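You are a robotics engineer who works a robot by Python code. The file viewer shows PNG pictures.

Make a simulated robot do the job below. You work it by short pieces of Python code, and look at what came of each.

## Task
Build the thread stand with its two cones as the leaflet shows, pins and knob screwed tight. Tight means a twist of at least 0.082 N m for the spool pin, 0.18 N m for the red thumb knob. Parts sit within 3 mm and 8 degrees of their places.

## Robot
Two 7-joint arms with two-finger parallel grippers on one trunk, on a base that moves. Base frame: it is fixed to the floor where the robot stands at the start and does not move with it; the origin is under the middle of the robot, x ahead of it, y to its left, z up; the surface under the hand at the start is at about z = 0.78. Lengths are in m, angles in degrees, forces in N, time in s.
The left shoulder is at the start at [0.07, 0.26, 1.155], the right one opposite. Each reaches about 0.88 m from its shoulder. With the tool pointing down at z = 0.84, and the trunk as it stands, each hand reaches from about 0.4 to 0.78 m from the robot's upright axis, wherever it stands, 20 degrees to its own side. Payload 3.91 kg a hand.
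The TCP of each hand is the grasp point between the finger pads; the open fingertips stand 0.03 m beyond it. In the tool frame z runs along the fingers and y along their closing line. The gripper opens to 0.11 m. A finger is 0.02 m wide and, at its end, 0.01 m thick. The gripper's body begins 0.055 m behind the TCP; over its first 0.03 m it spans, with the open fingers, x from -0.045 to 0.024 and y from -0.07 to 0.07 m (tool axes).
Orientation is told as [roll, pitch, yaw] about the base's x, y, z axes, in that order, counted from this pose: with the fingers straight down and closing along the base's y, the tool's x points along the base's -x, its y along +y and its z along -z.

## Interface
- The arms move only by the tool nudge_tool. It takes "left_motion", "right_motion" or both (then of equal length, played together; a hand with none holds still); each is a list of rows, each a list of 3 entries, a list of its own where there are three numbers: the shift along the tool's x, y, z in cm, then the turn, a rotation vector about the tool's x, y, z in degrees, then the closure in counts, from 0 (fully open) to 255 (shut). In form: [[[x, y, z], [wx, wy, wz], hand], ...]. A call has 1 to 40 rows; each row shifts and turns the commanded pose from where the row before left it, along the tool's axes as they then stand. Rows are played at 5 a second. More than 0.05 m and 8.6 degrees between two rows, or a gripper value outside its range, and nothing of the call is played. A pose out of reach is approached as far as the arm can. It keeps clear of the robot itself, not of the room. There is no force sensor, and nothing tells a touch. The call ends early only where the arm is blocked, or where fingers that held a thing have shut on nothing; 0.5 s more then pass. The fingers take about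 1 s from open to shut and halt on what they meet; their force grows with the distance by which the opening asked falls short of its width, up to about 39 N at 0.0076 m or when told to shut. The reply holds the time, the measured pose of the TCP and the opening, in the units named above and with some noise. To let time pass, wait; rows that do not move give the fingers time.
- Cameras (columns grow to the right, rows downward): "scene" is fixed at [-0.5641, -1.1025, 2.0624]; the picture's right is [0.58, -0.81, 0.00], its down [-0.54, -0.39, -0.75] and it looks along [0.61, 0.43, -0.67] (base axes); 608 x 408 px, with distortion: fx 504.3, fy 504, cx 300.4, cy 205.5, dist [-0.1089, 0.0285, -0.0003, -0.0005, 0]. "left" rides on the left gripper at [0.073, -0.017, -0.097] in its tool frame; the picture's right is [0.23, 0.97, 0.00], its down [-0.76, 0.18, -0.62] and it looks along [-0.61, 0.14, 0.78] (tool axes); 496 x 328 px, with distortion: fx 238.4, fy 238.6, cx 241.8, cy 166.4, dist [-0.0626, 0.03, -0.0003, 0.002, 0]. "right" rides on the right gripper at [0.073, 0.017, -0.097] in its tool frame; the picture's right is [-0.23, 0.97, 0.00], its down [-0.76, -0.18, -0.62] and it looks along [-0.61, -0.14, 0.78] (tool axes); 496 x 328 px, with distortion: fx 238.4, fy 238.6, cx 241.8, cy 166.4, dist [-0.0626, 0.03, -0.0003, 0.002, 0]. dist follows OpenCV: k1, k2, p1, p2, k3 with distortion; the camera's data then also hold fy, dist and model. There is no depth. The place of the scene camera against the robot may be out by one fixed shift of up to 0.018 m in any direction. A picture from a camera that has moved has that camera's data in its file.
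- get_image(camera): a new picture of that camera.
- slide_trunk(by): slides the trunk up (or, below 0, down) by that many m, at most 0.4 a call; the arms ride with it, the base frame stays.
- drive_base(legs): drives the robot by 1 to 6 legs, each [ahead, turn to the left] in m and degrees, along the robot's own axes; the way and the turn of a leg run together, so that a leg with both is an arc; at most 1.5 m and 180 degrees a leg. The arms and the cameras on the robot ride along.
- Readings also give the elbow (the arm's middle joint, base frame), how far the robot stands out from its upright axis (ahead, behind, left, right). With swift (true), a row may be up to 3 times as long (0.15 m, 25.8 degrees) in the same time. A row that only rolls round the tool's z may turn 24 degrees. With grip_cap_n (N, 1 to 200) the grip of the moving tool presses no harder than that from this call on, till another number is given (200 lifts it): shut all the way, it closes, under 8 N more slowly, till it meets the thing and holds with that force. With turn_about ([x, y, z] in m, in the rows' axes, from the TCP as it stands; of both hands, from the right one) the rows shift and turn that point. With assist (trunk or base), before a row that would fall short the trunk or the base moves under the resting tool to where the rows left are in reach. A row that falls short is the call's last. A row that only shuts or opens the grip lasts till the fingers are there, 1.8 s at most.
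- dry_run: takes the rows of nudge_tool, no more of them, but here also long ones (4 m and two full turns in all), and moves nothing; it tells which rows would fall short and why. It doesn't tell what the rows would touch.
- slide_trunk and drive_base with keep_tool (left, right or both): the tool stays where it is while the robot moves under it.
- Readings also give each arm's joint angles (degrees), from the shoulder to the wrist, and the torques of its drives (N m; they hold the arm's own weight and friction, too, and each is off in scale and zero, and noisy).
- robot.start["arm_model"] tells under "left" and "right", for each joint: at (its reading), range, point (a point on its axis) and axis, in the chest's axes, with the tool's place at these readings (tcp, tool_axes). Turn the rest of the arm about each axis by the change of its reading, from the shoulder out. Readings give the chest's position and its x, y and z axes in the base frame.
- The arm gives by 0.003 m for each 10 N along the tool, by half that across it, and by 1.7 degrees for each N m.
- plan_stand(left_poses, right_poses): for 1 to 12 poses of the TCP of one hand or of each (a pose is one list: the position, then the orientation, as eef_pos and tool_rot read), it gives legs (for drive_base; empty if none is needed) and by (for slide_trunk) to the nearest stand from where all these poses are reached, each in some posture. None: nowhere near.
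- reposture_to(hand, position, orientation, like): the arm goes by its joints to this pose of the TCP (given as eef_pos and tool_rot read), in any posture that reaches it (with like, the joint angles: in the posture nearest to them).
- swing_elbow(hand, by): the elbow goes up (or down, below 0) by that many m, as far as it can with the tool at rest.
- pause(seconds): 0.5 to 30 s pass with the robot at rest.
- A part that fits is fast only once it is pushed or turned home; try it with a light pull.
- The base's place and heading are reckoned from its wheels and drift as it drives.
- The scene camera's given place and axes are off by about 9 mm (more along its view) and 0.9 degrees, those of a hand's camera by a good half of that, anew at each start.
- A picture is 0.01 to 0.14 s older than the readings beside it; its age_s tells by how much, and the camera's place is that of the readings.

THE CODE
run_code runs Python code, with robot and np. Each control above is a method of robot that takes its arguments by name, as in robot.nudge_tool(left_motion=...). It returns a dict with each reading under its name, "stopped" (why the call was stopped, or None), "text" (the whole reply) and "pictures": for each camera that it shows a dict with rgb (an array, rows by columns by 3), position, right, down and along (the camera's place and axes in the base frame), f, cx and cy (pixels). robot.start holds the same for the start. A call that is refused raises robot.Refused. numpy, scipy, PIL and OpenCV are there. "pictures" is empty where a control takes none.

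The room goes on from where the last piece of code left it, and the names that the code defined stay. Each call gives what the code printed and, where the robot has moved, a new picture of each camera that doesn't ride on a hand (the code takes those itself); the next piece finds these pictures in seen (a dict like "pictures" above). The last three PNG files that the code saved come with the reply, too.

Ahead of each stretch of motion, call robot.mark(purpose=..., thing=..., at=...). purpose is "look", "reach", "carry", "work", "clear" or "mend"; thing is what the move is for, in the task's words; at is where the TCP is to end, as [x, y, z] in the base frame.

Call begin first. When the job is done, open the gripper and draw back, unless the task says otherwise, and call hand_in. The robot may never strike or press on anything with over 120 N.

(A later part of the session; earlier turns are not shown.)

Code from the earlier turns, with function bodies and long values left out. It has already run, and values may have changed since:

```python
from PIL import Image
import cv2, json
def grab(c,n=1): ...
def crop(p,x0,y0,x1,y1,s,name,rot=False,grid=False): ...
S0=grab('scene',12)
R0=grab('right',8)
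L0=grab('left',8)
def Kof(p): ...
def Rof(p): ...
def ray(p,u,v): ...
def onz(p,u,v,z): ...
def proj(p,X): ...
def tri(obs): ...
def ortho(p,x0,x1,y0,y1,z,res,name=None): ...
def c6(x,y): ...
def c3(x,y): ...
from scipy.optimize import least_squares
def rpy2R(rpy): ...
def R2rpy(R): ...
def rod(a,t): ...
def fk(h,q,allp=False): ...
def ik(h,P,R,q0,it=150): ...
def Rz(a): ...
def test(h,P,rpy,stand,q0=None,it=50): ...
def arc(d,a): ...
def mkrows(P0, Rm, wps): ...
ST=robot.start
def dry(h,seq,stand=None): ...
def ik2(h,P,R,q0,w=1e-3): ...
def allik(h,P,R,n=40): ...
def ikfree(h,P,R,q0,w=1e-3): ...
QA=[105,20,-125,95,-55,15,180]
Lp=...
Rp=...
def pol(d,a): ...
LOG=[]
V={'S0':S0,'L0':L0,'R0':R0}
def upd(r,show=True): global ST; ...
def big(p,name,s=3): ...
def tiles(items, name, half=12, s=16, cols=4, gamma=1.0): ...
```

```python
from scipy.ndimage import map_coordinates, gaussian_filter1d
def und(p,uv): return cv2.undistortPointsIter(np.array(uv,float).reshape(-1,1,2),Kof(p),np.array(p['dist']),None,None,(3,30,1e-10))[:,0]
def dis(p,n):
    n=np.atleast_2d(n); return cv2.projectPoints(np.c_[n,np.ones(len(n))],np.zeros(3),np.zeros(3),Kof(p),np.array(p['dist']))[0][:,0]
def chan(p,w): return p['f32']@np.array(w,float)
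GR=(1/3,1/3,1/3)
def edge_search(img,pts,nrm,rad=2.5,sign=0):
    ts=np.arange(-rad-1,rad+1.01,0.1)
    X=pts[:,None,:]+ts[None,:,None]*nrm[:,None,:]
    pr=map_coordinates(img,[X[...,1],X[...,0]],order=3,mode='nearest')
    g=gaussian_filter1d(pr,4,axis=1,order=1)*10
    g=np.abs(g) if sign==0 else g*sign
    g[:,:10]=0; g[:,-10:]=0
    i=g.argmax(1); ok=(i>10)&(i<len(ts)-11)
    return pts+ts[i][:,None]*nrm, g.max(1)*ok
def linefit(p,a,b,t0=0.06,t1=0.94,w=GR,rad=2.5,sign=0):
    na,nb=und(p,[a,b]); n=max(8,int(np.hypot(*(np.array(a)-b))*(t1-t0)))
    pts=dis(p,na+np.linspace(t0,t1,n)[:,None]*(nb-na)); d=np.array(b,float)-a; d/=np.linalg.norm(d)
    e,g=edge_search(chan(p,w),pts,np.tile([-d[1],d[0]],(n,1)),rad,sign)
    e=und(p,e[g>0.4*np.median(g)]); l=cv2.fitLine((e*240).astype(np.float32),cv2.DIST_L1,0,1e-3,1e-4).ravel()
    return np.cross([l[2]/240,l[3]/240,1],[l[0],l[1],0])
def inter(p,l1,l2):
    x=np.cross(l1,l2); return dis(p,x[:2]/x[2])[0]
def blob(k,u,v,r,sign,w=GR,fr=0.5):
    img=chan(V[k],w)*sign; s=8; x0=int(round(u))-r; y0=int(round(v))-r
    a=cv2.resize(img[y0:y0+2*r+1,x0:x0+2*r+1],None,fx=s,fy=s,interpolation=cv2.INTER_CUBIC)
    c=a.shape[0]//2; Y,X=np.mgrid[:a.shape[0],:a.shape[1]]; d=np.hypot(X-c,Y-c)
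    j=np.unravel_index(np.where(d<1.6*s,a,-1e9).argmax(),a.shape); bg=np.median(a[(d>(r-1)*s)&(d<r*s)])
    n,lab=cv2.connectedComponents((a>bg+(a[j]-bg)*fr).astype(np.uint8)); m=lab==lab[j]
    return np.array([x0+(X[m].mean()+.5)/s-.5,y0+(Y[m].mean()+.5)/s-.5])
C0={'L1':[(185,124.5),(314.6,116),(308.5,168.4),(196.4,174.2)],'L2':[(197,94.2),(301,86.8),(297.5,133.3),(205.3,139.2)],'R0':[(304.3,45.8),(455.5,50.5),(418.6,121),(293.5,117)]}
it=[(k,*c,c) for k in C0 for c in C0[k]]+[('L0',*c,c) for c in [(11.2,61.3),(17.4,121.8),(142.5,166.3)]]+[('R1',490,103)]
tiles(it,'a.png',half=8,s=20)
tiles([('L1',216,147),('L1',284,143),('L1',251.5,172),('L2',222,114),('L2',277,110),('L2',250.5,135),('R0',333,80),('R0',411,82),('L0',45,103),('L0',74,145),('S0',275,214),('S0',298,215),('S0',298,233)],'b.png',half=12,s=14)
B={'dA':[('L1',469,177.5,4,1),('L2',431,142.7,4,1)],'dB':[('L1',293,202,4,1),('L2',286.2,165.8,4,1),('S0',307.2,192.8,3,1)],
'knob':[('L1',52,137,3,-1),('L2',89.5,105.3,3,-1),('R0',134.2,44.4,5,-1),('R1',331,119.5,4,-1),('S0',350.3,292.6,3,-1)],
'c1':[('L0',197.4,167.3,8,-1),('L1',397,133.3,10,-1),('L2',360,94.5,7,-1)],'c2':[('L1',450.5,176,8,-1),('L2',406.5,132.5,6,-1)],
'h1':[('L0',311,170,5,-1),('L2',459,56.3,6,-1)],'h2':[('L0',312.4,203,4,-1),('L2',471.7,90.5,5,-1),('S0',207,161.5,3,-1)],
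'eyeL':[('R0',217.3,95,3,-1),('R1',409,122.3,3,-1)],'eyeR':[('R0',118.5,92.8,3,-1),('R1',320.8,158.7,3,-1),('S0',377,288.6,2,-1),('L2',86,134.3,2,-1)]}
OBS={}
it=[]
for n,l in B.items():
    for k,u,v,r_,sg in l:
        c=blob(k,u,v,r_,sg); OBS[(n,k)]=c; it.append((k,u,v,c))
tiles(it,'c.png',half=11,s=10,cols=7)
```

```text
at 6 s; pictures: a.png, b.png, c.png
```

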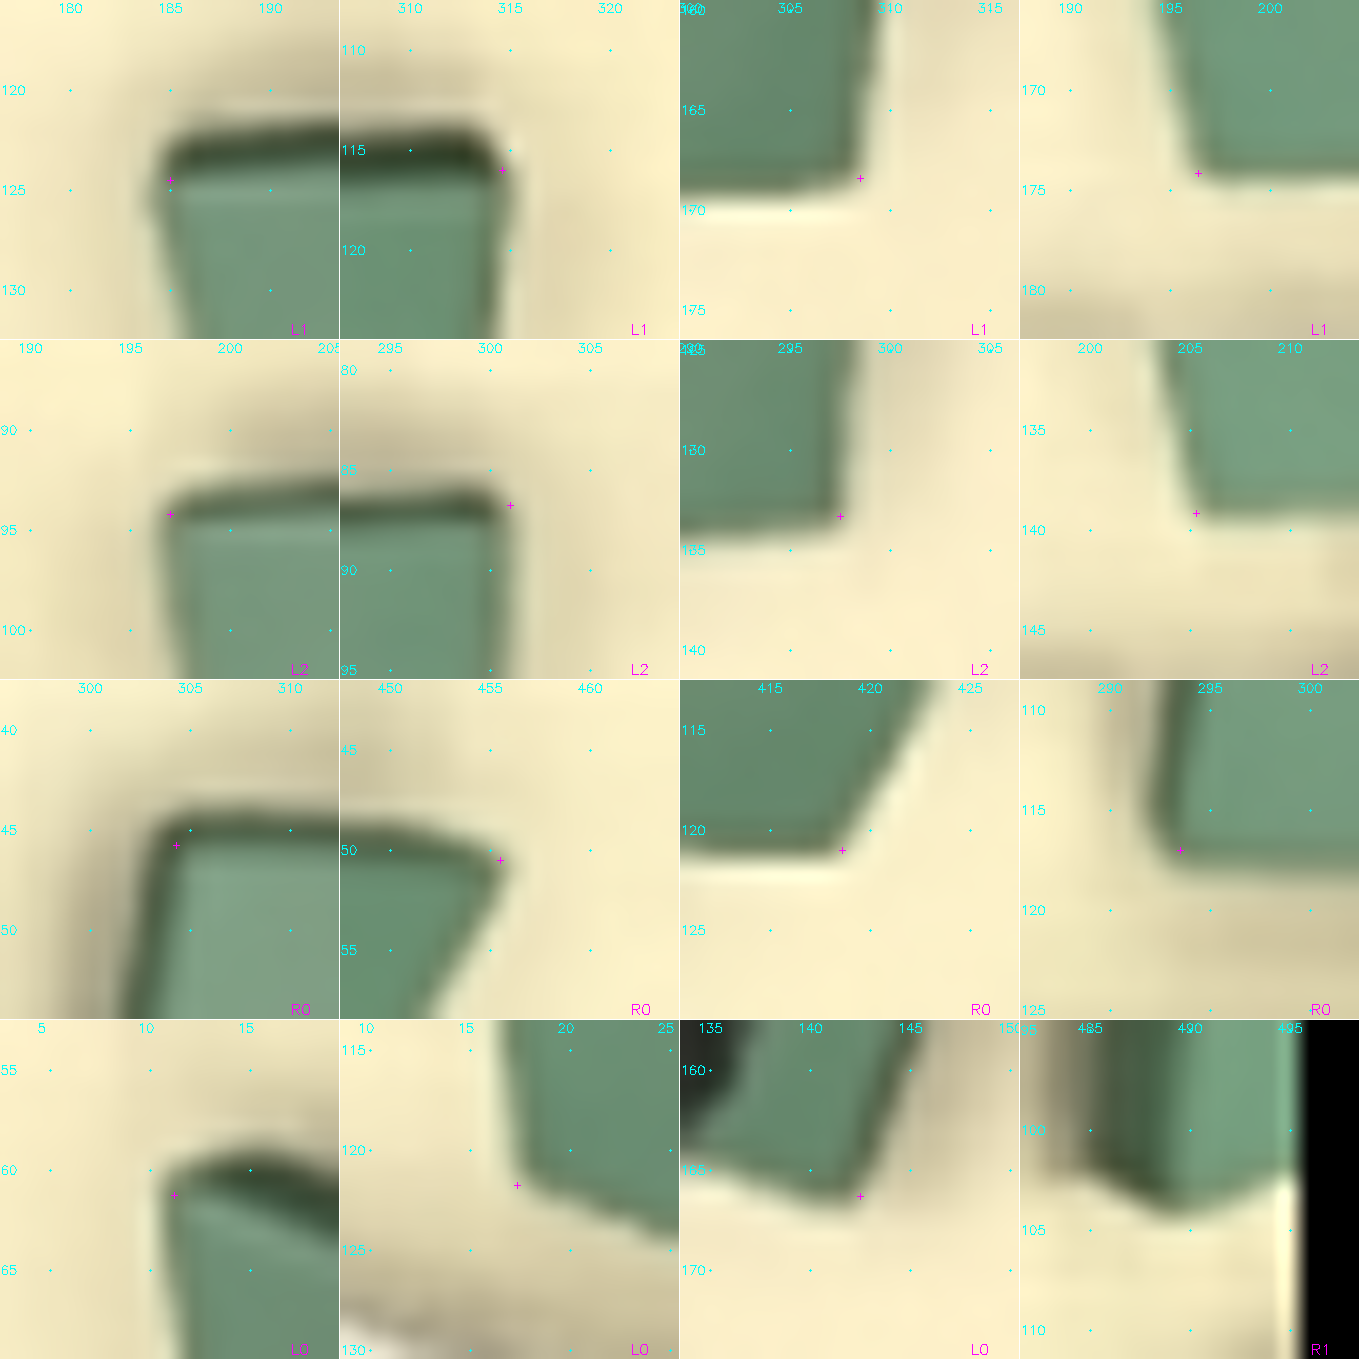

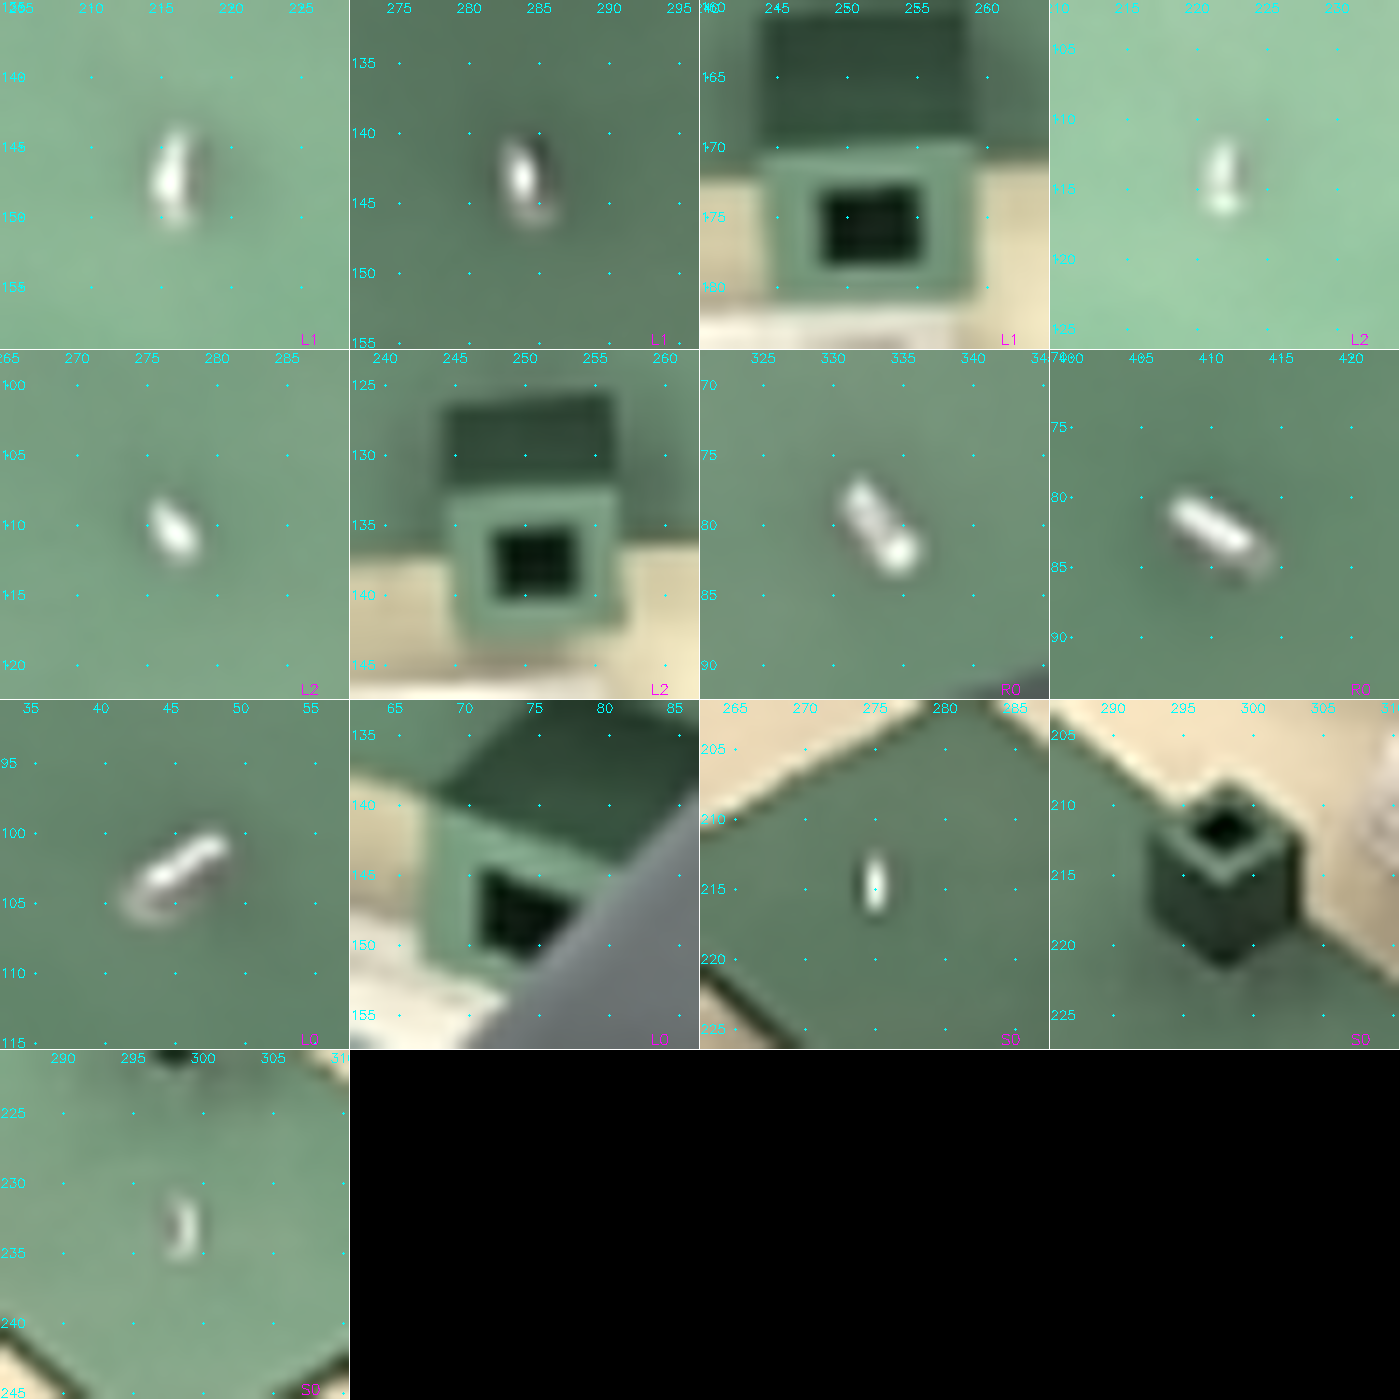

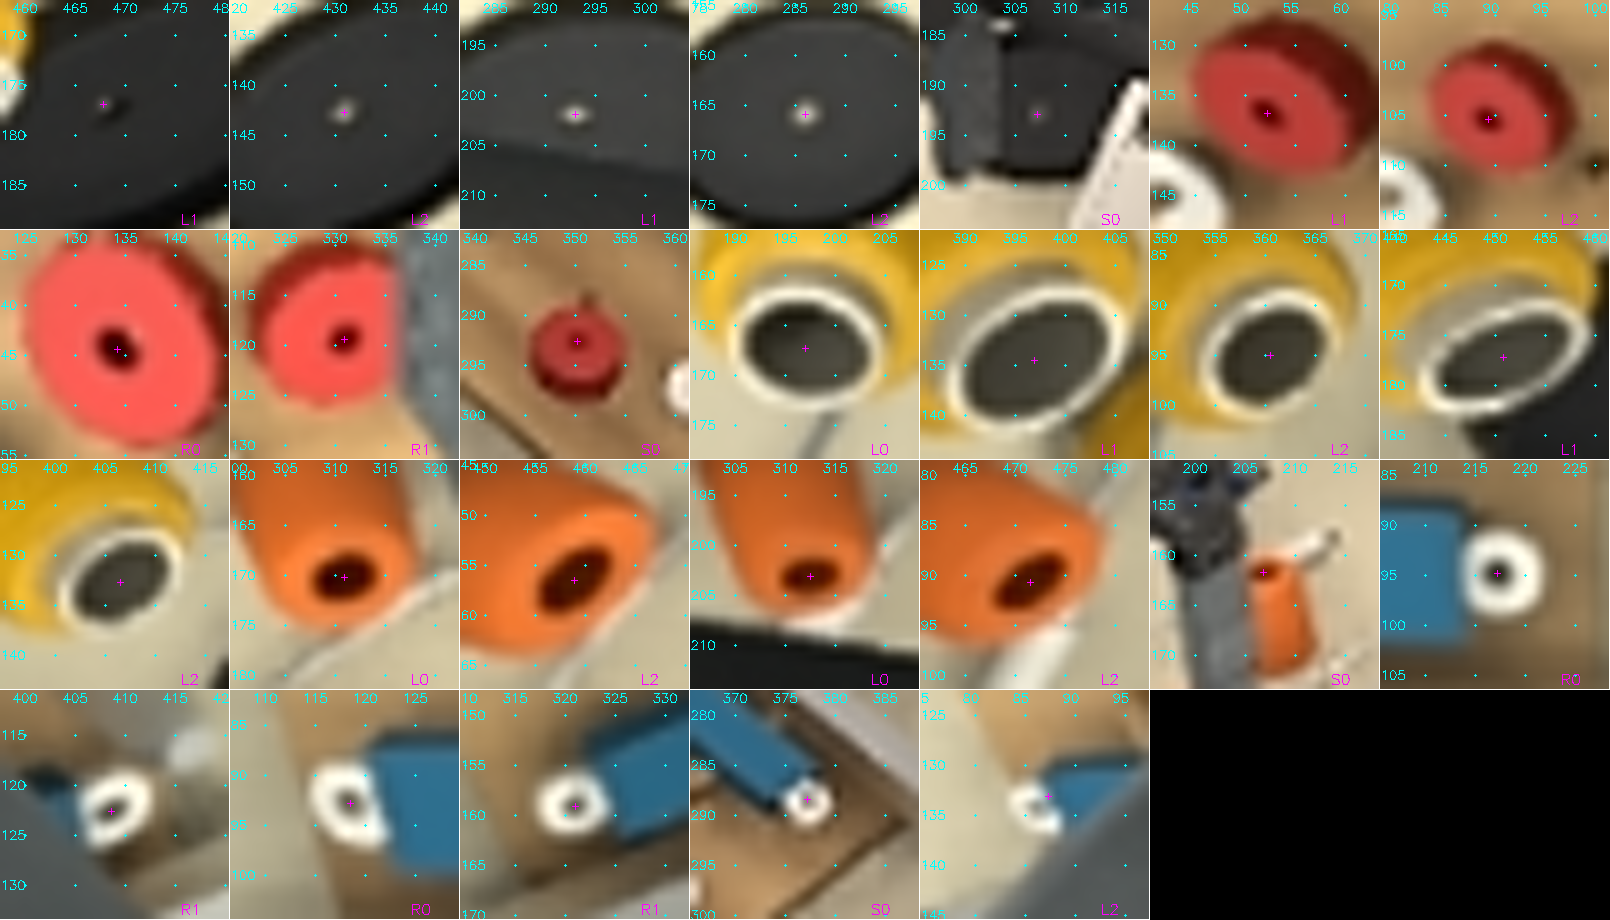

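```python
def orth(M):
    U,_,Vt=np.linalg.svd(M); return U@Vt
NOM={'right':(np.array([0.0729,0.0171,-0.0967]),orth(np.array([[-0.2284,0.9736,0],[-0.7615,-0.1787,-0.6231],[-0.6067,-0.1423,0.7821]]).T)),
     'left':(np.array([0.0729,-0.0171,-0.0967]),orth(np.array([[0.2284,0.9736,0],[-0.7615,0.1787,-0.6231],[-0.6067,0.1423,0.7821]]).T))}
HN={'L':'left','R':'right','S':'scene'}
def settool(k,sts,stand):
    p=V[k]; h=HN[k[0]]; p['stand']=stand
    Rt=Rof(p)@NOM[h][1].T; Ps=[p['position']-Rt@NOM[h][0]]; Rs=[Rt]
    for s in sts: Ps.append(np.array(s[h+'_eef_pos'])); Rs.append(rpy2R(s[h+'_tool_rot']))
    p['tP']=np.mean(Ps,0); p['tR']=orth(np.mean(Rs,0)); p['ns']=len(Ps)
    return (Ps[0]-Ps[1])*1e3,R2rpy(Rs[0]),R2rpy(Rs[1])
for k,s,sd in (('L0',robot.start,0),('R0',robot.start,0),('L1',LOG[0],1),('R1',LOG[0],1),('L2',LOG[1],1),('R2',LOG[1],1)): print(k,settool(k,[s],sd))
del OBS[('eyeR','L2')]
OBS.update({('b0','L1'):(184.2,124.2),('b1','L1'):(314.9,116.4),('b2','L1'):(308.6,169.0),('b3','L1'):(196.1,174.7),
('b0','L2'):(196.7,94.4),('b1','L2'):(301.0,87.5),('b2','L2'):(297.7,134.1),('b3','L2'):(205.2,139.6),
('b0','R0'):(304.9,45.8),('b1','R0'):(456,51.5),('b2','R0'):(418.7,121.5),('b3','R0'):(293.6,117.7),
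('b0','L0'):(10.6,60.8),('b3','L0'):(17.8,122),('b2','L0'):(141.9,167.3),('b3','R1'):(489,104.3),
('sR','L1'):(216.2,149.7),('sL','L1'):(284.7,145.6),('sock','L1'):(251.8,175.5),('sR','L2'):(221.9,115.9),('sL','L2'):(277.6,111.6),('sock','L2'):(250.8,137.7),
('sR','R0'):(334.7,81.9),('sL','R0'):(412.9,84.1),('sR','L0'):(43.3,104.9),('sock','S0'):(298,211.7),
('b0','S0'):c6(769,721),('b3','S0'):c6(924,627),('b1','S0'):c6(519,512),('b2','S0'):c6(671,425)})
SIG={}
TOBS={'left':[('fn-',158.2,94.2),('ff-',157.8,122.6),('fn+',331.6,131.3),('ff+',319.3,154.3),('sb-',95.2,194.8),('sa-',175.0,207.9),('sa+',347.2,234.3),('sb+',406.8,243.0)],
'right':[('fn+',336.2,92.9),('ff+',336.3,124.7),('fn-',147.4,133.8),('ff-',160.7,158.0),('sb-',44.4,265.9),('sa-',113.8,257.3),('sa+',326.3,229.4),('sb+',431.0,213.9)]}
def pj(p,Xc):
    Xc=np.atleast_2d(Xc); x=Xc[:,0]/Xc[:,2]; y=Xc[:,1]/Xc[:,2]; k1,k2,p1,p2,_=p['dist']; r2=x*x+y*y; f=1+k1*r2+k2*r2*r2
    return np.c_[p['f']*(x*f+2*p1*x*y+p2*(r2+2*x*x))+p['cx'],p['fy']*(y*f+p1*(r2+2*y*y)+2*p2*x*y)+p['cy']]
def ex(w):
    t=np.linalg.norm(w); return np.eye(3) if t<1e-12 else rod(np.array(w)/t,np.radians(t))
# parameters in mm and degrees
X={'left':np.zeros(6),'right':np.zeros(6),'scene':np.zeros(6),'od0':np.zeros(3),'fing':np.array([10,55,30.]),'scr':np.array([24,-58,22,38.]),
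   'base':np.array([500,-315,785,-14.5]),'bdim':np.array([62,118,-10,66,15,45,35.])}
PRI={'left':(0,[5,5,5,.5,.5,.5]),'right':(0,[5,5,5,.5,.5,.5]),'scene':(0,[15,15,15,1,1,1]),'od0':(0,[5,5,1]),'fing':([10,55,30],[.3,.15,.5])}
def bpt(n,X):
    b,a,sv,su,sh,kv,kh=X['bdim']
    l={'b0':(-b,-a,0),'b1':(-b,a,0),'b2':(b,a,0),'b3':(b,-a,0),'sL':(sv,su,sh),'sR':(sv,-su,sh),'sLf':(sv,su,0),'sRf':(sv,-su,0),'sock':(kv,0,kh)}.get(n)
    if l is None: return X['p_'+n]/1e3
    return (X['base'][:3]+ex([0,0,X['base'][3]])@np.array(l))/1e3
def he(h,X):
    return NOM[h][0]+X[h][:3]/1e3, ex(X[h][3:])@NOM[h][1]
def toolpose(k,X):
    p=V[k]; d=X.get('v_'+k,np.zeros(6)); P=p['tP']+d[:3]/1e3; R=ex(d[3:])@p['tR']
    o=X.get('od%d'%p['stand'])
    if o is not None: Q=ex([0,0,o[2]]); P=Q@P+[o[0]/1e3,o[1]/1e3,0]; R=Q@R
    return P,R
def campose(k,X):
    p=V[k]; h=HN[k[0]]
    if h=='scene': return p['position']+X[h][:3]/1e3, ex(X[h][3:])@RS
    P,R=toolpose(k,X); t,Q=he(h,X); return P+R@t,R@Q
RS=Rof(S0)
def cam(k):
    P,R=campose(k,X); q=dict(V[k]); q.update(position=P,right=R[:,0],down=R[:,1],along=R[:,2]); return q
def tcam(k):
    P,R=he(HN[k[0]],X); q=dict(V[k]); q.update(position=P,right=R[:,0],down=R[:,1],along=R[:,2]); return q
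BN=('b0','b1','b2','b3','sL','sR','sLf','sRf','sock')
EXTRA=[]
def BA(show=True,thr=0.6):
    for (n,k) in OBS:
        if k[0]!='S' and 'v_'+k not in X: X['v_'+k]=np.zeros(6); PRI['v_'+k]=(0,[.4,.4,.4,.06,.06,.06])
        if n not in BN and 'p_'+n not in X: X['p_'+n]=tri([(cam(kk),*uv) for (nn,kk),uv in OBS.items() if nn==n])[0]*1e3
    keys=list(X); sz=np.cumsum([0]+[len(X[k]) for k in keys]); un=lambda x:{k:x[sz[i]:sz[i+1]] for i,k in enumerate(keys)}
    byv={}
    for (n,k),uv in OBS.items(): byv.setdefault(k,[]).append(n)
    names=set(n for n,k in OBS)
    def f(x,rep=False):
        Y=un(x); r=[]; pts={n:bpt(n,Y) for n in names}
        for k,ns in byv.items():
            P,R=campose(k,Y); e=pj(V[k],(np.array([pts[n] for n in ns])-P)@R)-np.array([OBS[(n,k)] for n in ns])
            r.append((e/np.array([SIG.get((n,k),0.25) for n in ns])[:,None]).ravel())
            if rep: print(k,'rms %.2f'%np.sqrt((e**2).mean()),np.round(Y.get('v_'+k,[]),2),[(n,np.round(ee,1)) for n,ee in zip(ns,e) if np.abs(ee).max()>thr])
        for h,l in TOBS.items():
            t,Q=he(h,Y); fw,fo,fz=Y['fing']; sx,sz_,a,b=Y['scr']; Pt=[]
            for n,u,v in l:
                s=1 if n[2]=='+' else -1
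                Pt.append({'fn':(fw,s*fo,fz),'ff':(-fw,s*fo,fz),'sa':(sx,s*a,sz_),'sb':(sx,s*b,sz_)}[n[:2]])
            e=pj(V[h[0].upper()+'0'],(np.array(Pt)/1e3-t)@Q)-np.array([o[1:] for o in l]); r.append(e.ravel()/0.3)
            if rep: print(h,np.round(e.ravel(),1))
        for k,(m,s) in PRI.items(): r.append((Y[k]-np.array(m))/np.array(s))
        for g in EXTRA:
            e=np.ravel(g(Y)); r.append(e)
            if rep: print('extra',np.round(e,1))
        return np.concatenate(r)
    s=least_squares(f,np.concatenate([X[k] for k in keys]),loss='soft_l1',f_scale=2,x_scale='jac',max_nfev=25,diff_step=None)
    X.update(un(s.x)); sd=un(np.sqrt(np.diag(np.linalg.pinv(s.jac.T@s.jac))))
    if show:
        f(s.x,True)
        for k in keys:
            if not k.startswith('v_'): print(k,np.round(X[k],2),'+-',np.round(sd[k],2))
BA()
```

```text
L0 (array([-0.7084,  0.1217, -0.6202]), array([-0.0338,  0.0079, -0.0167]), array([0.1, 0. , 0. ]))
R0 (array([0.7179, 0.5397, 0.1242]), array([-0.0219, -0.0139, -0.0183]), array([-0.1,  0. ,  0. ]))
L1 (array([-0.8945, -1.1116,  0.6686]), array([ -0.0348,   0.0165, -32.5243]), array([  0. ,   0. , -32.4]))
R1 (array([-1.2132,  0.0781,  0.81  ]), array([  0.0101,  -0.0102, -32.3205]), array([ -0. ,   0.1, -32.4]))
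L2 (array([-1.836 ,  0.1631, -0.6333]), array([  0.0029,   0.0269, -32.4338]), array([  0. ,   0. , -32.4]))
R2 (array([ 0.1774,  0.7032, -0.4653]), array([  0.165 ,   0.0129, -32.2301]), array([  0.1,   0.2, -32.4]))
L1 rms 0.20 [ 0.01  0.23  0.54 -0.01 -0.02  0.05] []
L2 rms 0.16 [-0.08  0.03 -0.3   0.03  0.04 -0.02] []
S0 rms 0.18 [] []
R0 rms 0.21 [-0.21  0.1  -0.44  0.01  0.04  0.04] []
R1 rms 0.09 [ 0.07 -0.29  0.14 -0.01 -0.04 -0.05] []
L0 rms 0.12 [ 0.21 -0.08  0.07 -0.02 -0.03 -0.01] []
left [ 0.1 -0.1  0.1 -0.2 -0.1 -0.  -0.2  0.3  0.  -0.  -0.1  0.1 -0.1  0.   0.1 -0. ]
right [ 0.2  0.1 -0.1 -0.5 -0.1 -0.1  0.1  0.8 -0.1 -0.   0.1 -0.1  0.1  0.  -0.1  0.1]
left [ 0.52 -0.7  -6.81  0.46 -0.48  0.28] +- [0.39 0.22 0.72 0.06 0.13 0.07]
right [-6.52 -0.1   4.    0.07  0.5  -0.02] +- [0.37 0.2  0.71 0.05 0.15 0.07]
scene [-1.04 -1.48 -2.06  0.1   0.21 -1.16] +- [7.3  6.27 9.71 0.24 0.32 0.17]
od0 [-0.29  1.88 -0.85] +- [0.92 1.1  0.1 ]
fing [ 9.58 55.02 30.47] +- [0.09 0.15 0.57]
scr [ 23.34 -62.4   24.67  44.96] +- [0.36 0.69 0.19 0.33]
base [ 500.31 -323.67  790.09  -15.23] +- [1.23 0.6  1.3  0.1 ]
bdim [ 60.73 118.8  -12.01  64.84  14.95  42.15  33.86] +- [0.22 0.29 0.35 0.26 0.53 1.1  1.47]
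p_dA [744.83 115.98 776.22] +- [4.59 3.41 4.25]
p_dB [ 689.35 -276.77  781.71] +- [2.44 0.88 2.29]
p_knob [ 343.02 -670.71  801.87] +- [1.11 0.86 1.41]
p_c1 [ 479.94 -101.34  889.28] +- [1.02 0.77 1.43]
p_c2 [596.39 -12.31 888.67] +- [2.6  1.83 2.57]
p_h1 [500.37 112.42 816.97] +- [2.13 2.4  3.4 ]
p_h2 [586.02 150.79 819.53] +- [2.85 2.89 3.46]
p_eyeL [ 448.13 -573.26  804.12] +- [1.37 0.76 1.66]
p_eyeR [ 403.09 -733.42  804.01] +- [1.37 1.05 1.53]
at 6 s; pictures: none, as the robot has not moved
```

```python
from scipy.interpolate import PchipInterpolator
CMD={}
for h,k in (('left','L2'),('right','R2')):
    P,R=toolpose(k,X); CMD[h]={'P':P,'R':R,'g':0.,'o':R2rpy(R)}
def G(mm): return float(np.clip(255*(1-mm/110),0,255))
def path(h,wps,v=0.04,w=8.2,ease=1.5,n=None):
    # wps: (P, yaw or [r,p,y] (unwrapped), grip or None)
    c=CMD[h]; K=[np.r_[c['P'],c['o'],c['g']]]
    for P,o,g in wps:
        o=K[-1][3:6] if o is None else ([0,0,o] if np.ndim(o)==0 else o)
        K.append(np.r_[P,o,K[-1][6] if g is None else g])
    K=np.array(K); d=np.diff(K,axis=0)
    s=np.r_[0,np.cumsum(np.maximum(np.maximum(np.linalg.norm(d[:,:3],axis=1)/v,np.linalg.norm(d[:,3:6],axis=1)/w),1e-3))]
    f=PchipInterpolator(s,K); ss=np.linspace(0,s[-1],800); dd=np.diff(f(ss),axis=0)
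    L=np.r_[0,np.cumsum(np.maximum(np.maximum(np.linalg.norm(dd[:,:3],axis=1)/v,np.linalg.norm(dd[:,3:6],axis=1)/w),1e-9))]
    N=n or int(np.ceil(L[-1]+ease)); e=min(ease,N/2)
    t=np.linspace(0,N,N*20+1); vel=np.minimum(1,np.minimum(t,N-t)/max(e,1e-6)); u=np.r_[0,np.cumsum((vel[1:]+vel[:-1])/2)]; u=(u/u[-1])[20::20]
    return f(np.interp(u*L[-1],L,ss))
def torows(h,K): return mkrows(CMD[h]['P'],CMD[h]['R'],[(k[:3],rpy2R(k[3:6]),float(np.clip(k[6],0,255))) for k in K])
def brief(r,hs):
    print('t',r['t'],'stopped:',r['stopped'],'chest',r['chest position'])
    for h in hs:
        print(' ',h,r[h+'_eef_pos'],r[h+'_tool_rot'],'w',r[h+'_gripper_width'],'err mm',np.round((np.array(r[h+'_eef_pos'])-CMD[h]['P'])*1e3,1),'\n   q',r[h+'_joint angles'],'tq',r[h+'_joint torques'])
    ex_=[k for k in r if k not in robot.start]
    for k in ex_: print('  **',k,r[k])
def play(show=True,kw={},**Ks):
    n=max(len(K) for K in Ks.values())
    Ks={h:np.vstack([K]+[K[-1:]]*(n-len(K))) for h,K in Ks.items()}
    r=robot.nudge_tool(**{h+'_motion':torows(h,K) for h,K in Ks.items()},**kw)
    for h,K in Ks.items(): CMD[h]={'P':K[-1,:3].copy(),'R':rpy2R(K[-1,3:6]),'o':K[-1,3:6].copy(),'g':K[-1,6]}
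    upd(r,False); LOG[-1]['cmd']={h:dict(CMD[h]) for h in CMD}
    if show or r['stopped']: brief(r,Ks)
    return r
def dryK(h,K):
    if len(K)>40: K=K[np.linspace(0,len(K)-1,40).astype(int)]
    return robot.dry_run(**{h+'_motion':torows(h,K)})['text']
STAND=1
def snap(k,n=5,sts=None):
    V[k]=grab(HN[k[0]],n)
    if k[0]!='S': settool(k,sts or [ST],STAND)
    return V[k]
W=[([0.43,-0.33,1.0],75,None),([0.52,-0.315,0.90],165,None),([0.689,-0.277,0.87],255,None),([0.689,-0.277,0.812],255,None),([0.689,-0.277,0.87],255,None),([0.472,-0.383,0.86],255,None),([0.472,-0.383,0.82],255,None),([0.55,-0.2,1.05],270,None),([0.74,0.115,0.95],320,None),([0.74,0.115,0.812],320,None)]
print(dryK('left',path('left',W)))
print(CMD)
```

```text
every row is in reach
{'left': {'P': array([ 0.3178, -0.273 ,  1.2119]), 'R': array([[-0.844 ,  0.5363, -0.0008],
       [ 0.5363,  0.844 ,  0.0007],
       [ 0.0011,  0.0001, -1.    ]]), 'g': 0.0, 'o': array([  0.0072,   0.062 , -32.4335])}, 'right': {'P': array([ 0.1406, -0.6926,  1.2332]), 'R': array([[-0.8451,  0.5346, -0.0003],
       [ 0.5346,  0.8451,  0.0029],
       [ 0.0019,  0.0023, -1.    ]]), 'g': 0.0, 'o': array([  0.1326,   0.1065, -32.315 ])}}
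at 6 s; pictures: scene
```

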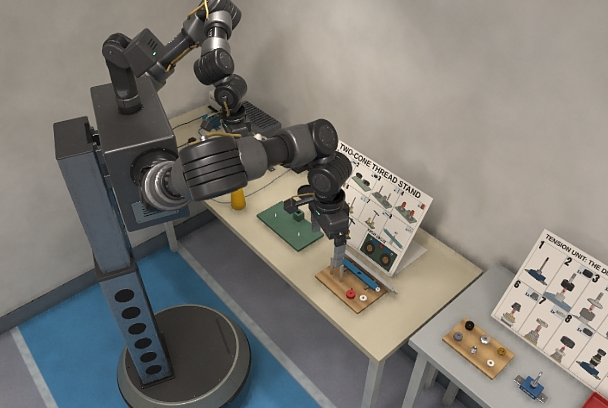

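```python
CMD['left']['o']=np.array([0,0,-32.4]); CMD['left']['R']=rpy2R(CMD['left']['o'])
robot.mark(purpose='reach',thing='black dish beside the leaflet',at=[0.689,-0.277,0.812])
play(left=path('left',[([0.43,-0.32,1.01],75,None)])); snap('L3')
play(left=path('left',[([0.52,-0.315,0.90],165,None)])); snap('L4')
big(V['L3'],'a.png'); big(V['L4'],'b.png')
def pred(k,names): 
    c=cam(k); return [(n,proj(c,bpt(n,X))[0]) for n in names]
def vis(uv,m=3): return m<uv[0]<496-m and m<uv[1]<328-m
it=[]
for k in ('L3','L4'):
    for n,uv in pred(k,['b0','b1','b2','b3','sL','sR','sock','dB','c1','c2','h1']):
        if vis(uv) and uv[1]<220: it.append((k,*uv,uv)); print(k,n,uv)
tiles(it,'c.png',half=12,s=13,cols=5)
```

```text
t 9.1 stopped: None chest [0.0866, -0.0548, 1.2961]
  left [0.4311, -0.3185, 1.0091] [0.2, 0.0, 75.1] w 0.1099 err mm [ 1.1  1.5 -0.9] 
   q [99.1, -6.5, -106.3, 97.9, -71.5, 6.8, -58.3] tq [20.94, 3.96, 7.0, -1.72, -0.09, -0.12, 0.02]
  ** left joints allow a turn about the tool's z of [120.0, -230.0]
t 12.1 stopped: None chest [0.0881, -0.0542, 1.2953]
  left [0.5208, -0.3122, 0.9004] [-0.2, -0.1, 165.4] w 0.1099 err mm [0.8 2.8 0.4] 
   q [83.8, -0.8, -108.5, 79.0, -70.8, -2.5, 8.0] tq [23.59, 0.63, 7.13, -1.09, -0.3, -0.01, 0.07]
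  ** left joints allow a turn about the tool's z of [200.0, -170.0]
L3 b1 [220.3466 137.8533]
L3 b2 [142.7535 122.4875]
L3 sL [191.6802 104.3786]
L3 sock [147.5319  49.5977]
L3 dB [69.0637 90.7272]
L4 b0 [339.5178 173.5312]
L4 b1 [131.7099 131.5987]
L4 b3 [405.2397  71.8003]
L4 sL [183.8901 106.6321]
L4 sR [318.0418 136.3819]
L4 sock [273.6977  70.5295]
at 12 s; pictures: scene, a.png, b.png, c.png
```

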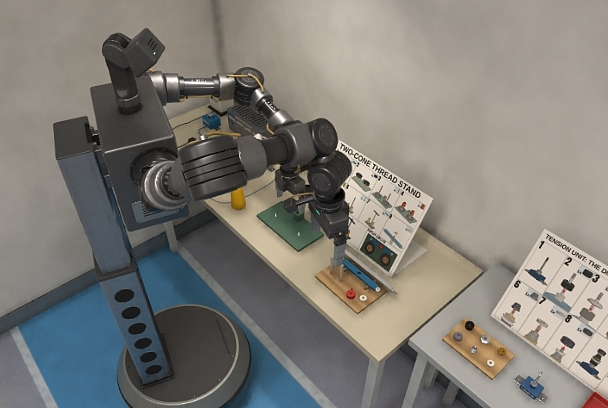

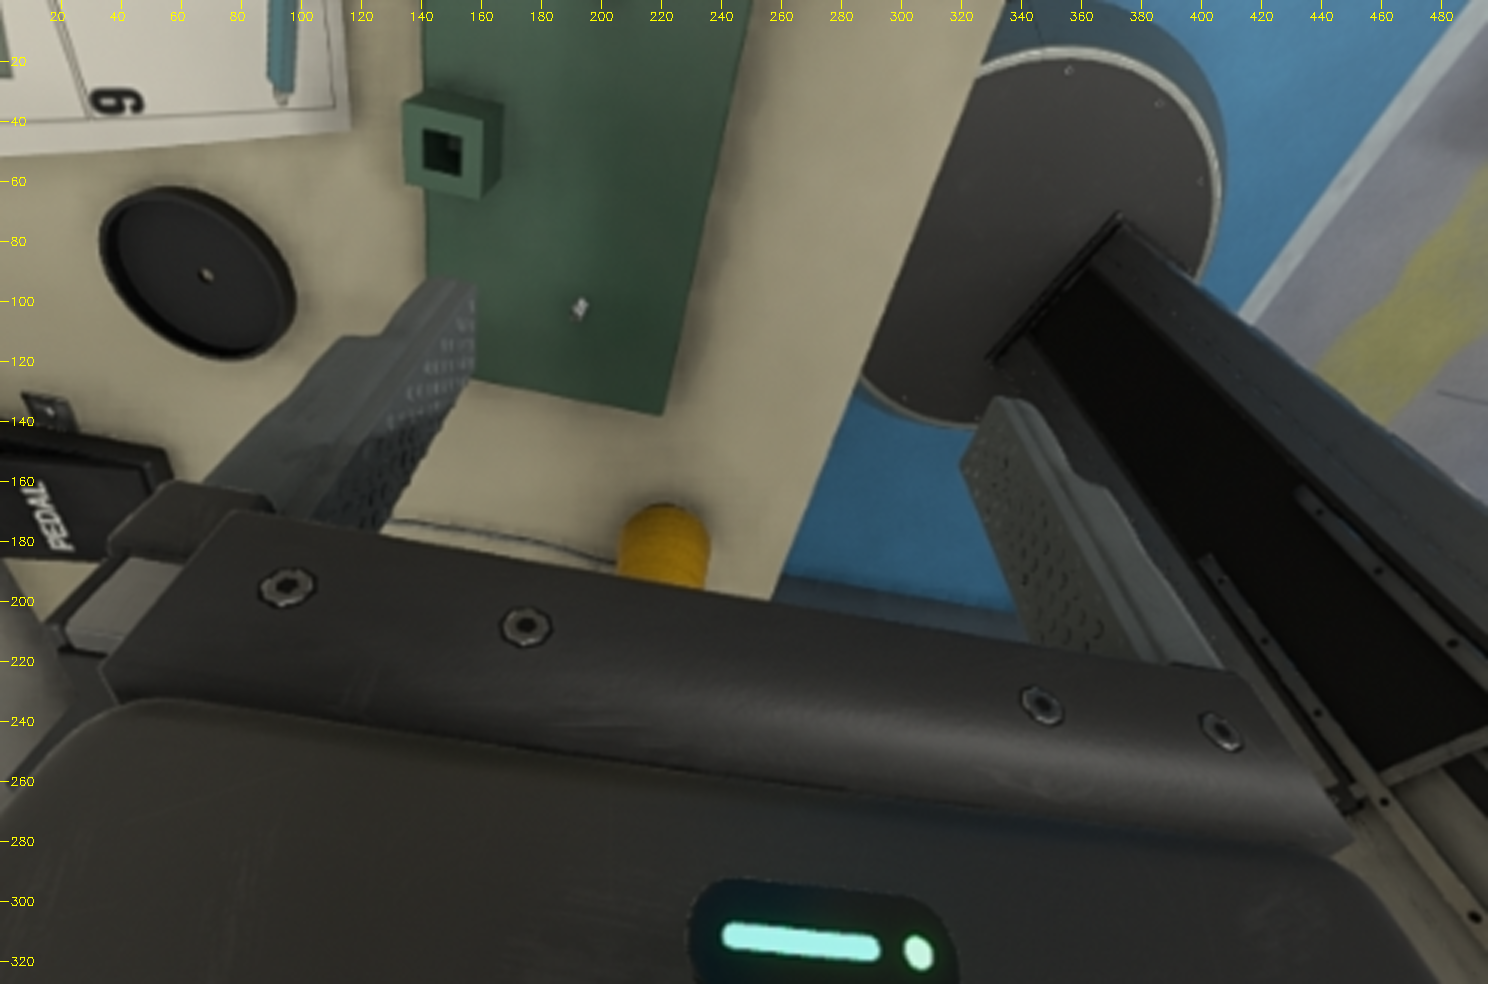

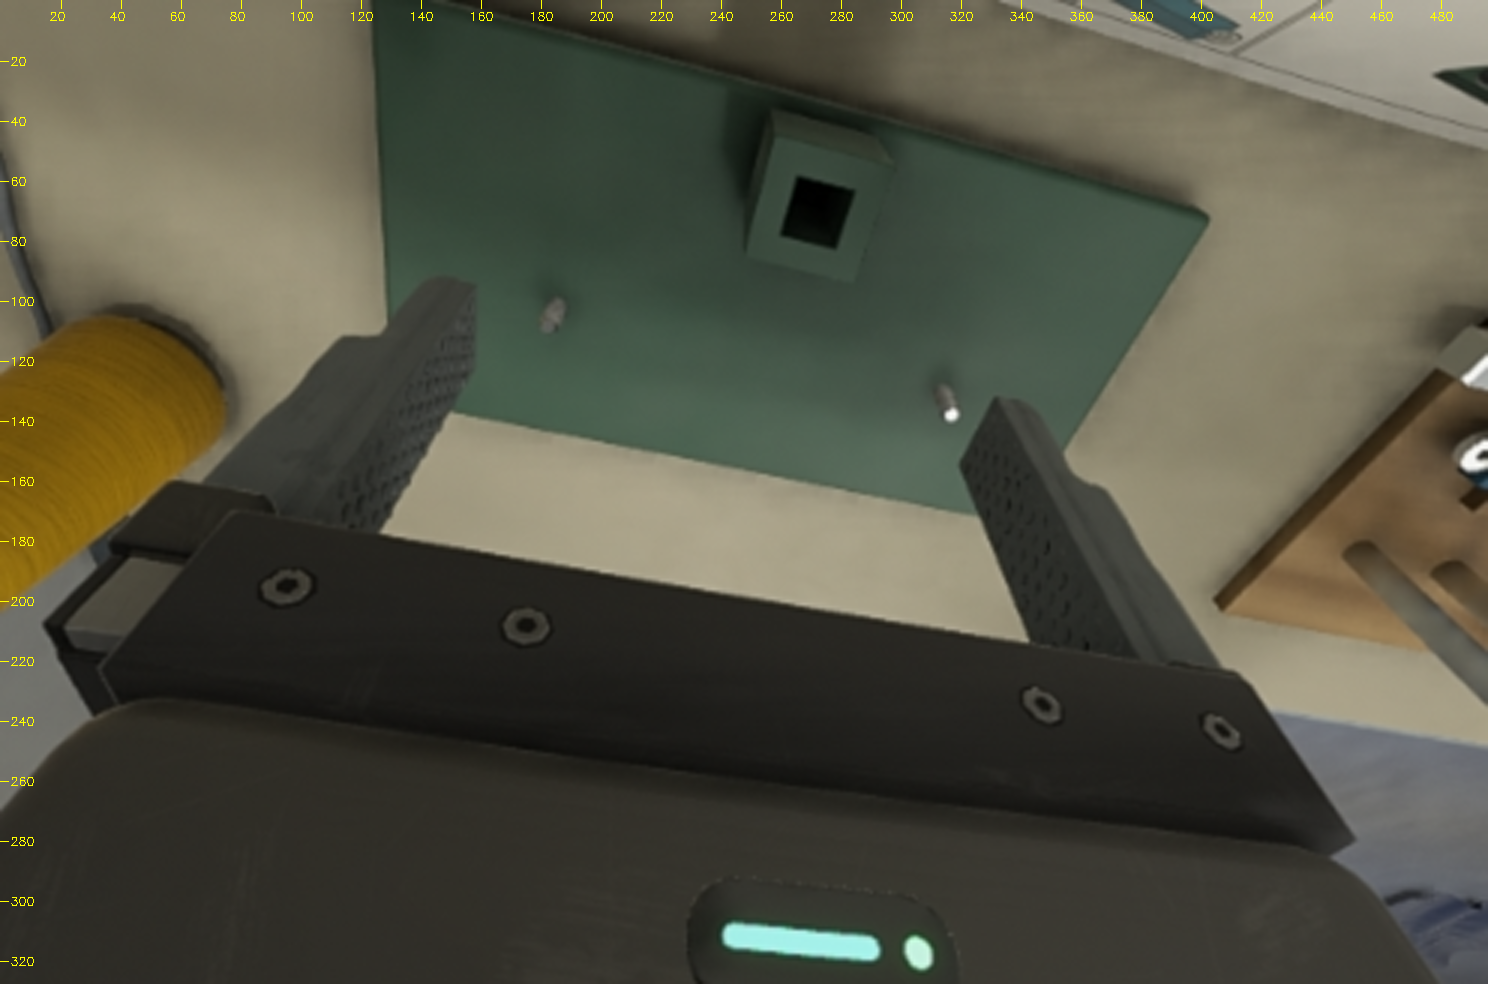

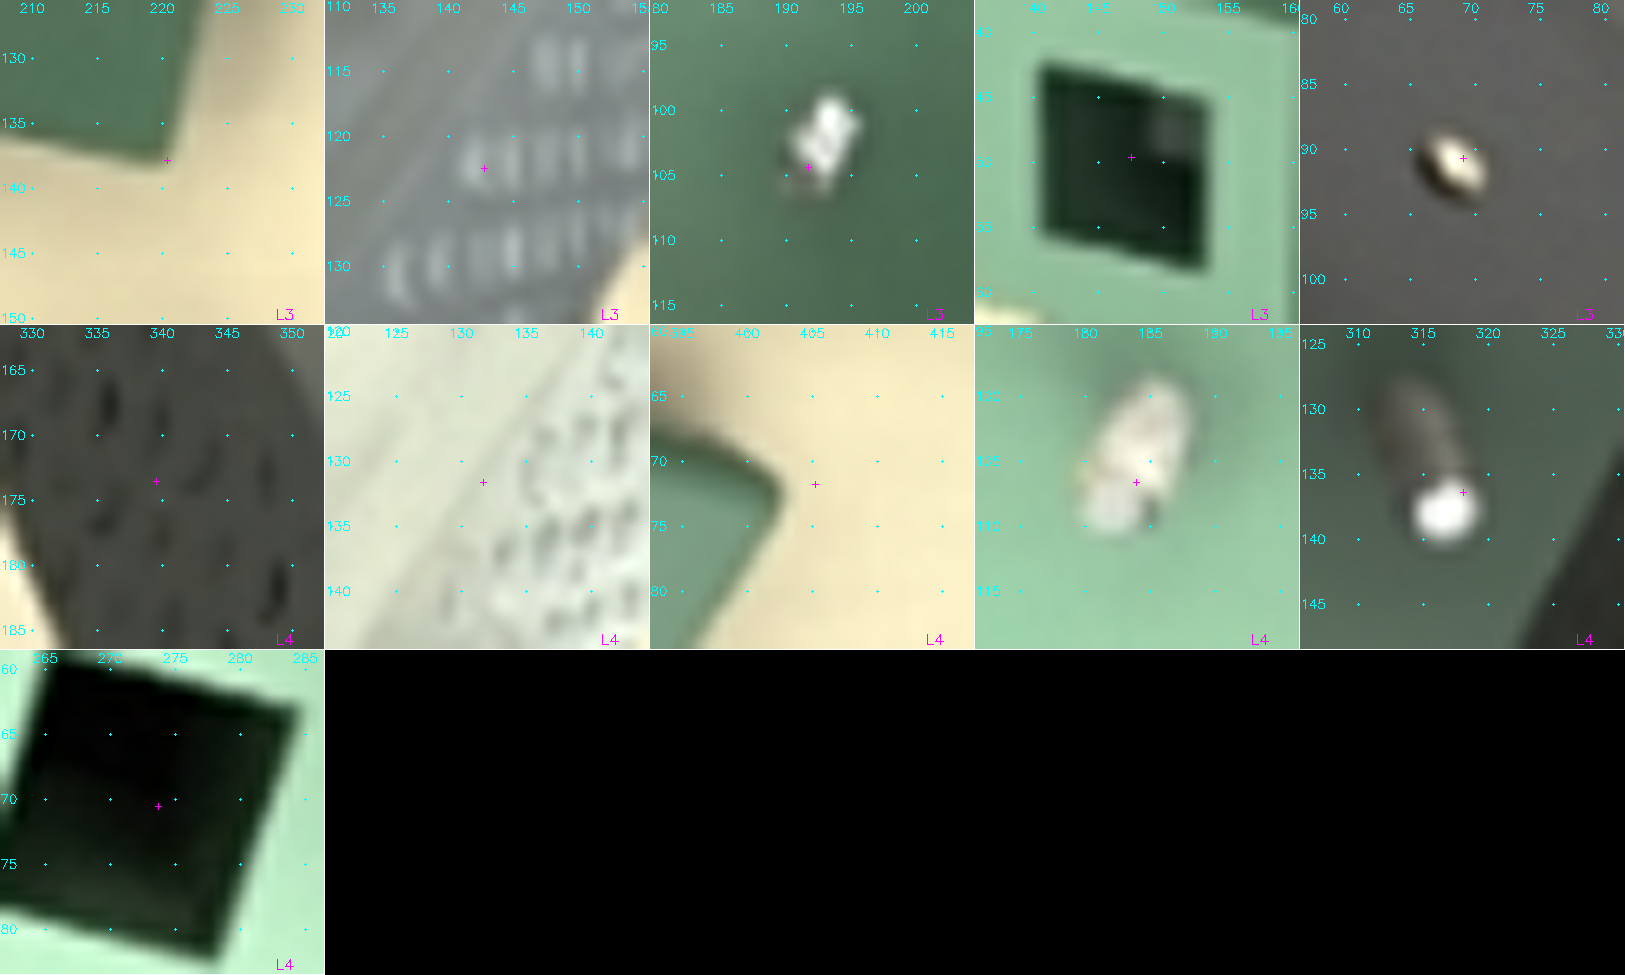

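```python
OBS.update({('b1','L3'):(220.1,138.6),('sL','L3'):(191.7,104.7),('sock','L3'):(146.9,50.4),('dB','L3'):(68.6,90.9),('b3','L4'):(403.1,72.2),('sL','L4'):(182.1,108.4),('sR','L4'):(316.7,137.8),('sock','L4'):(272.0,70.4)})
SIG[('dA','L1')]=1.0
LOBS=[]
def addline(k,n1,n2,t0,t1,sign=0,rad=2.5,w=GR):
    c=cam(k); A=bpt(n1,X);B_=bpt(n2,X); a,b=proj(c,[A+t0*(B_-A),A+t1*(B_-A)])
    l=linefit(c,a,b,0,1,w=w,rad=rad,sign=sign); l=l/np.hypot(*l[:2]); n=und(c,[a,b]); n=n-np.outer(n@l[:2]+l[2],l[:2])
    LOBS.append((k,n1,n2,np.c_[n,[1,1]])); return dis(c,n)
def lres(Y):
    r=[];cp={}
    for k,n1,n2,n in LOBS:
        if k not in cp: cp[k]=campose(k,Y)
        P,R=cp[k]; l=np.cross((bpt(n1,Y)-P)@R,(bpt(n2,Y)-P)@R); r+=list(n@l/np.hypot(*l[:2])*238/0.25)
    return r
BA(False)
it=[]
for a in [('L4','b0','b1',0.12,0.85),('L4','b1','b2',0.3,0.8),('L4','b3','b0',0.05,0.65),('L3','b1','b0',0.03,0.5),('L3','b1','b2',0.05,0.7),('L3','b2','b3',0.2,0.3)]:
    for uv in addline(*a): it.append((a[0],*uv,uv))
tiles(it,'a.png',half=8,s=12,cols=5)
EXTRA.append(lres); BA()
def circ(c,r,n=72,R=np.eye(3)):
    t=np.linspace(0,2*np.pi,n,endpoint=False); return np.array(c)+(np.c_[np.cos(t),np.sin(t),0*t]*r)@R.T
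d=bpt('dB',X)
tiles([('L3',66,90,np.vstack([proj(cam('L3'),circ([d[0],d[1],z],0.041)) for z in (0.781,0.791)]))],'b.png',half=40,s=12,cols=1,gamma=0.5)
```

```text
L1 rms 0.20 [ 0.02  0.39  0.67 -0.01 -0.02  0.06] []
L2 rms 0.16 [-0.08  0.09 -0.26  0.03  0.04 -0.  ] []
S0 rms 0.20 [] []
R0 rms 0.23 [-0.2   0.23 -0.28  0.02  0.03  0.04] []
R1 rms 0.12 [ 0.08 -0.13  0.2   0.01 -0.05 -0.04] []
L0 rms 0.12 [ 0.2  -0.21  0.33 -0.05 -0.05 -0.02] []
L3 rms 0.22 [-0.16  0.09 -0.21  0.01  0.02  0.03] []
L4 rms 0.24 [ 0.14 -0.5  -0.32 -0.06 -0.02 -0.03] []
left [-0.  -0.1 -0.1 -0.2 -0.3  0.  -0.3  0.3  0.  -0.   0.   0.1 -0.   0.   0.1 -0.1]
right [ 0.1  0.1 -0.2 -0.4 -0.2 -0.1  0.   0.8 -0.1 -0.   0.2 -0.1  0.2  0.  -0.1  0.1]
extra [-0.4 -0.1 -0.1 -0.6 -0.2 -0.5  1.   1.7  0.1 -0.3 -2.3 -0.5]
left [ 0.52 -0.78 -7.37  0.42 -0.45  0.24] +- [0.32 0.17 0.61 0.04 0.07 0.06]
right [-6.44 -0.19  3.43  0.04  0.5  -0.07] +- [0.31 0.17 0.59 0.05 0.1  0.06]
scene [-0.43 -0.12  2.35  0.05  0.3  -1.18] +- [6.99 5.66 9.   0.23 0.3  0.15]
od0 [-0.38  2.21 -0.83] +- [0.88 0.9  0.09]
fing [ 9.59 55.06 30.03] +- [0.09 0.14 0.5 ]
scr [ 23.4  -62.96  24.66  44.95] +- [0.31 0.59 0.17 0.29]
base [ 500.   -322.87  791.31  -15.16] +- [0.31 0.3  0.8  0.08]
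bdim [ 60.88 118.68 -12.22  64.69  15.25  42.87  33.06] +- [0.13 0.19 0.17 0.17 0.32 0.2  0.47]
p_dA [743.91 116.71 777.49] +- [9.11 6.73 9.56]
p_dB [ 689.8  -276.09  781.67] +- [1.21 0.59 1.6 ]
p_knob [ 343.28 -669.97  802.42] +- [0.56 0.54 1.02]
p_c1 [ 479.63 -100.86  890.23] +- [0.89 0.54 1.33]
p_c2 [595.8  -11.87 889.81] +- [2.51 1.73 2.52]
p_h1 [499.61 112.61 818.41] +- [1.86 2.22 3.24]
p_h2 [585.12 151.01 820.97] +- [2.53 2.63 3.27]
p_eyeL [ 448.25 -572.38  804.91] +- [0.83 0.47 1.38]
p_eyeR [ 403.46 -732.68  804.47] +- [0.82 0.66 1.25]
at 12 s; pictures: a.png, b.png
```

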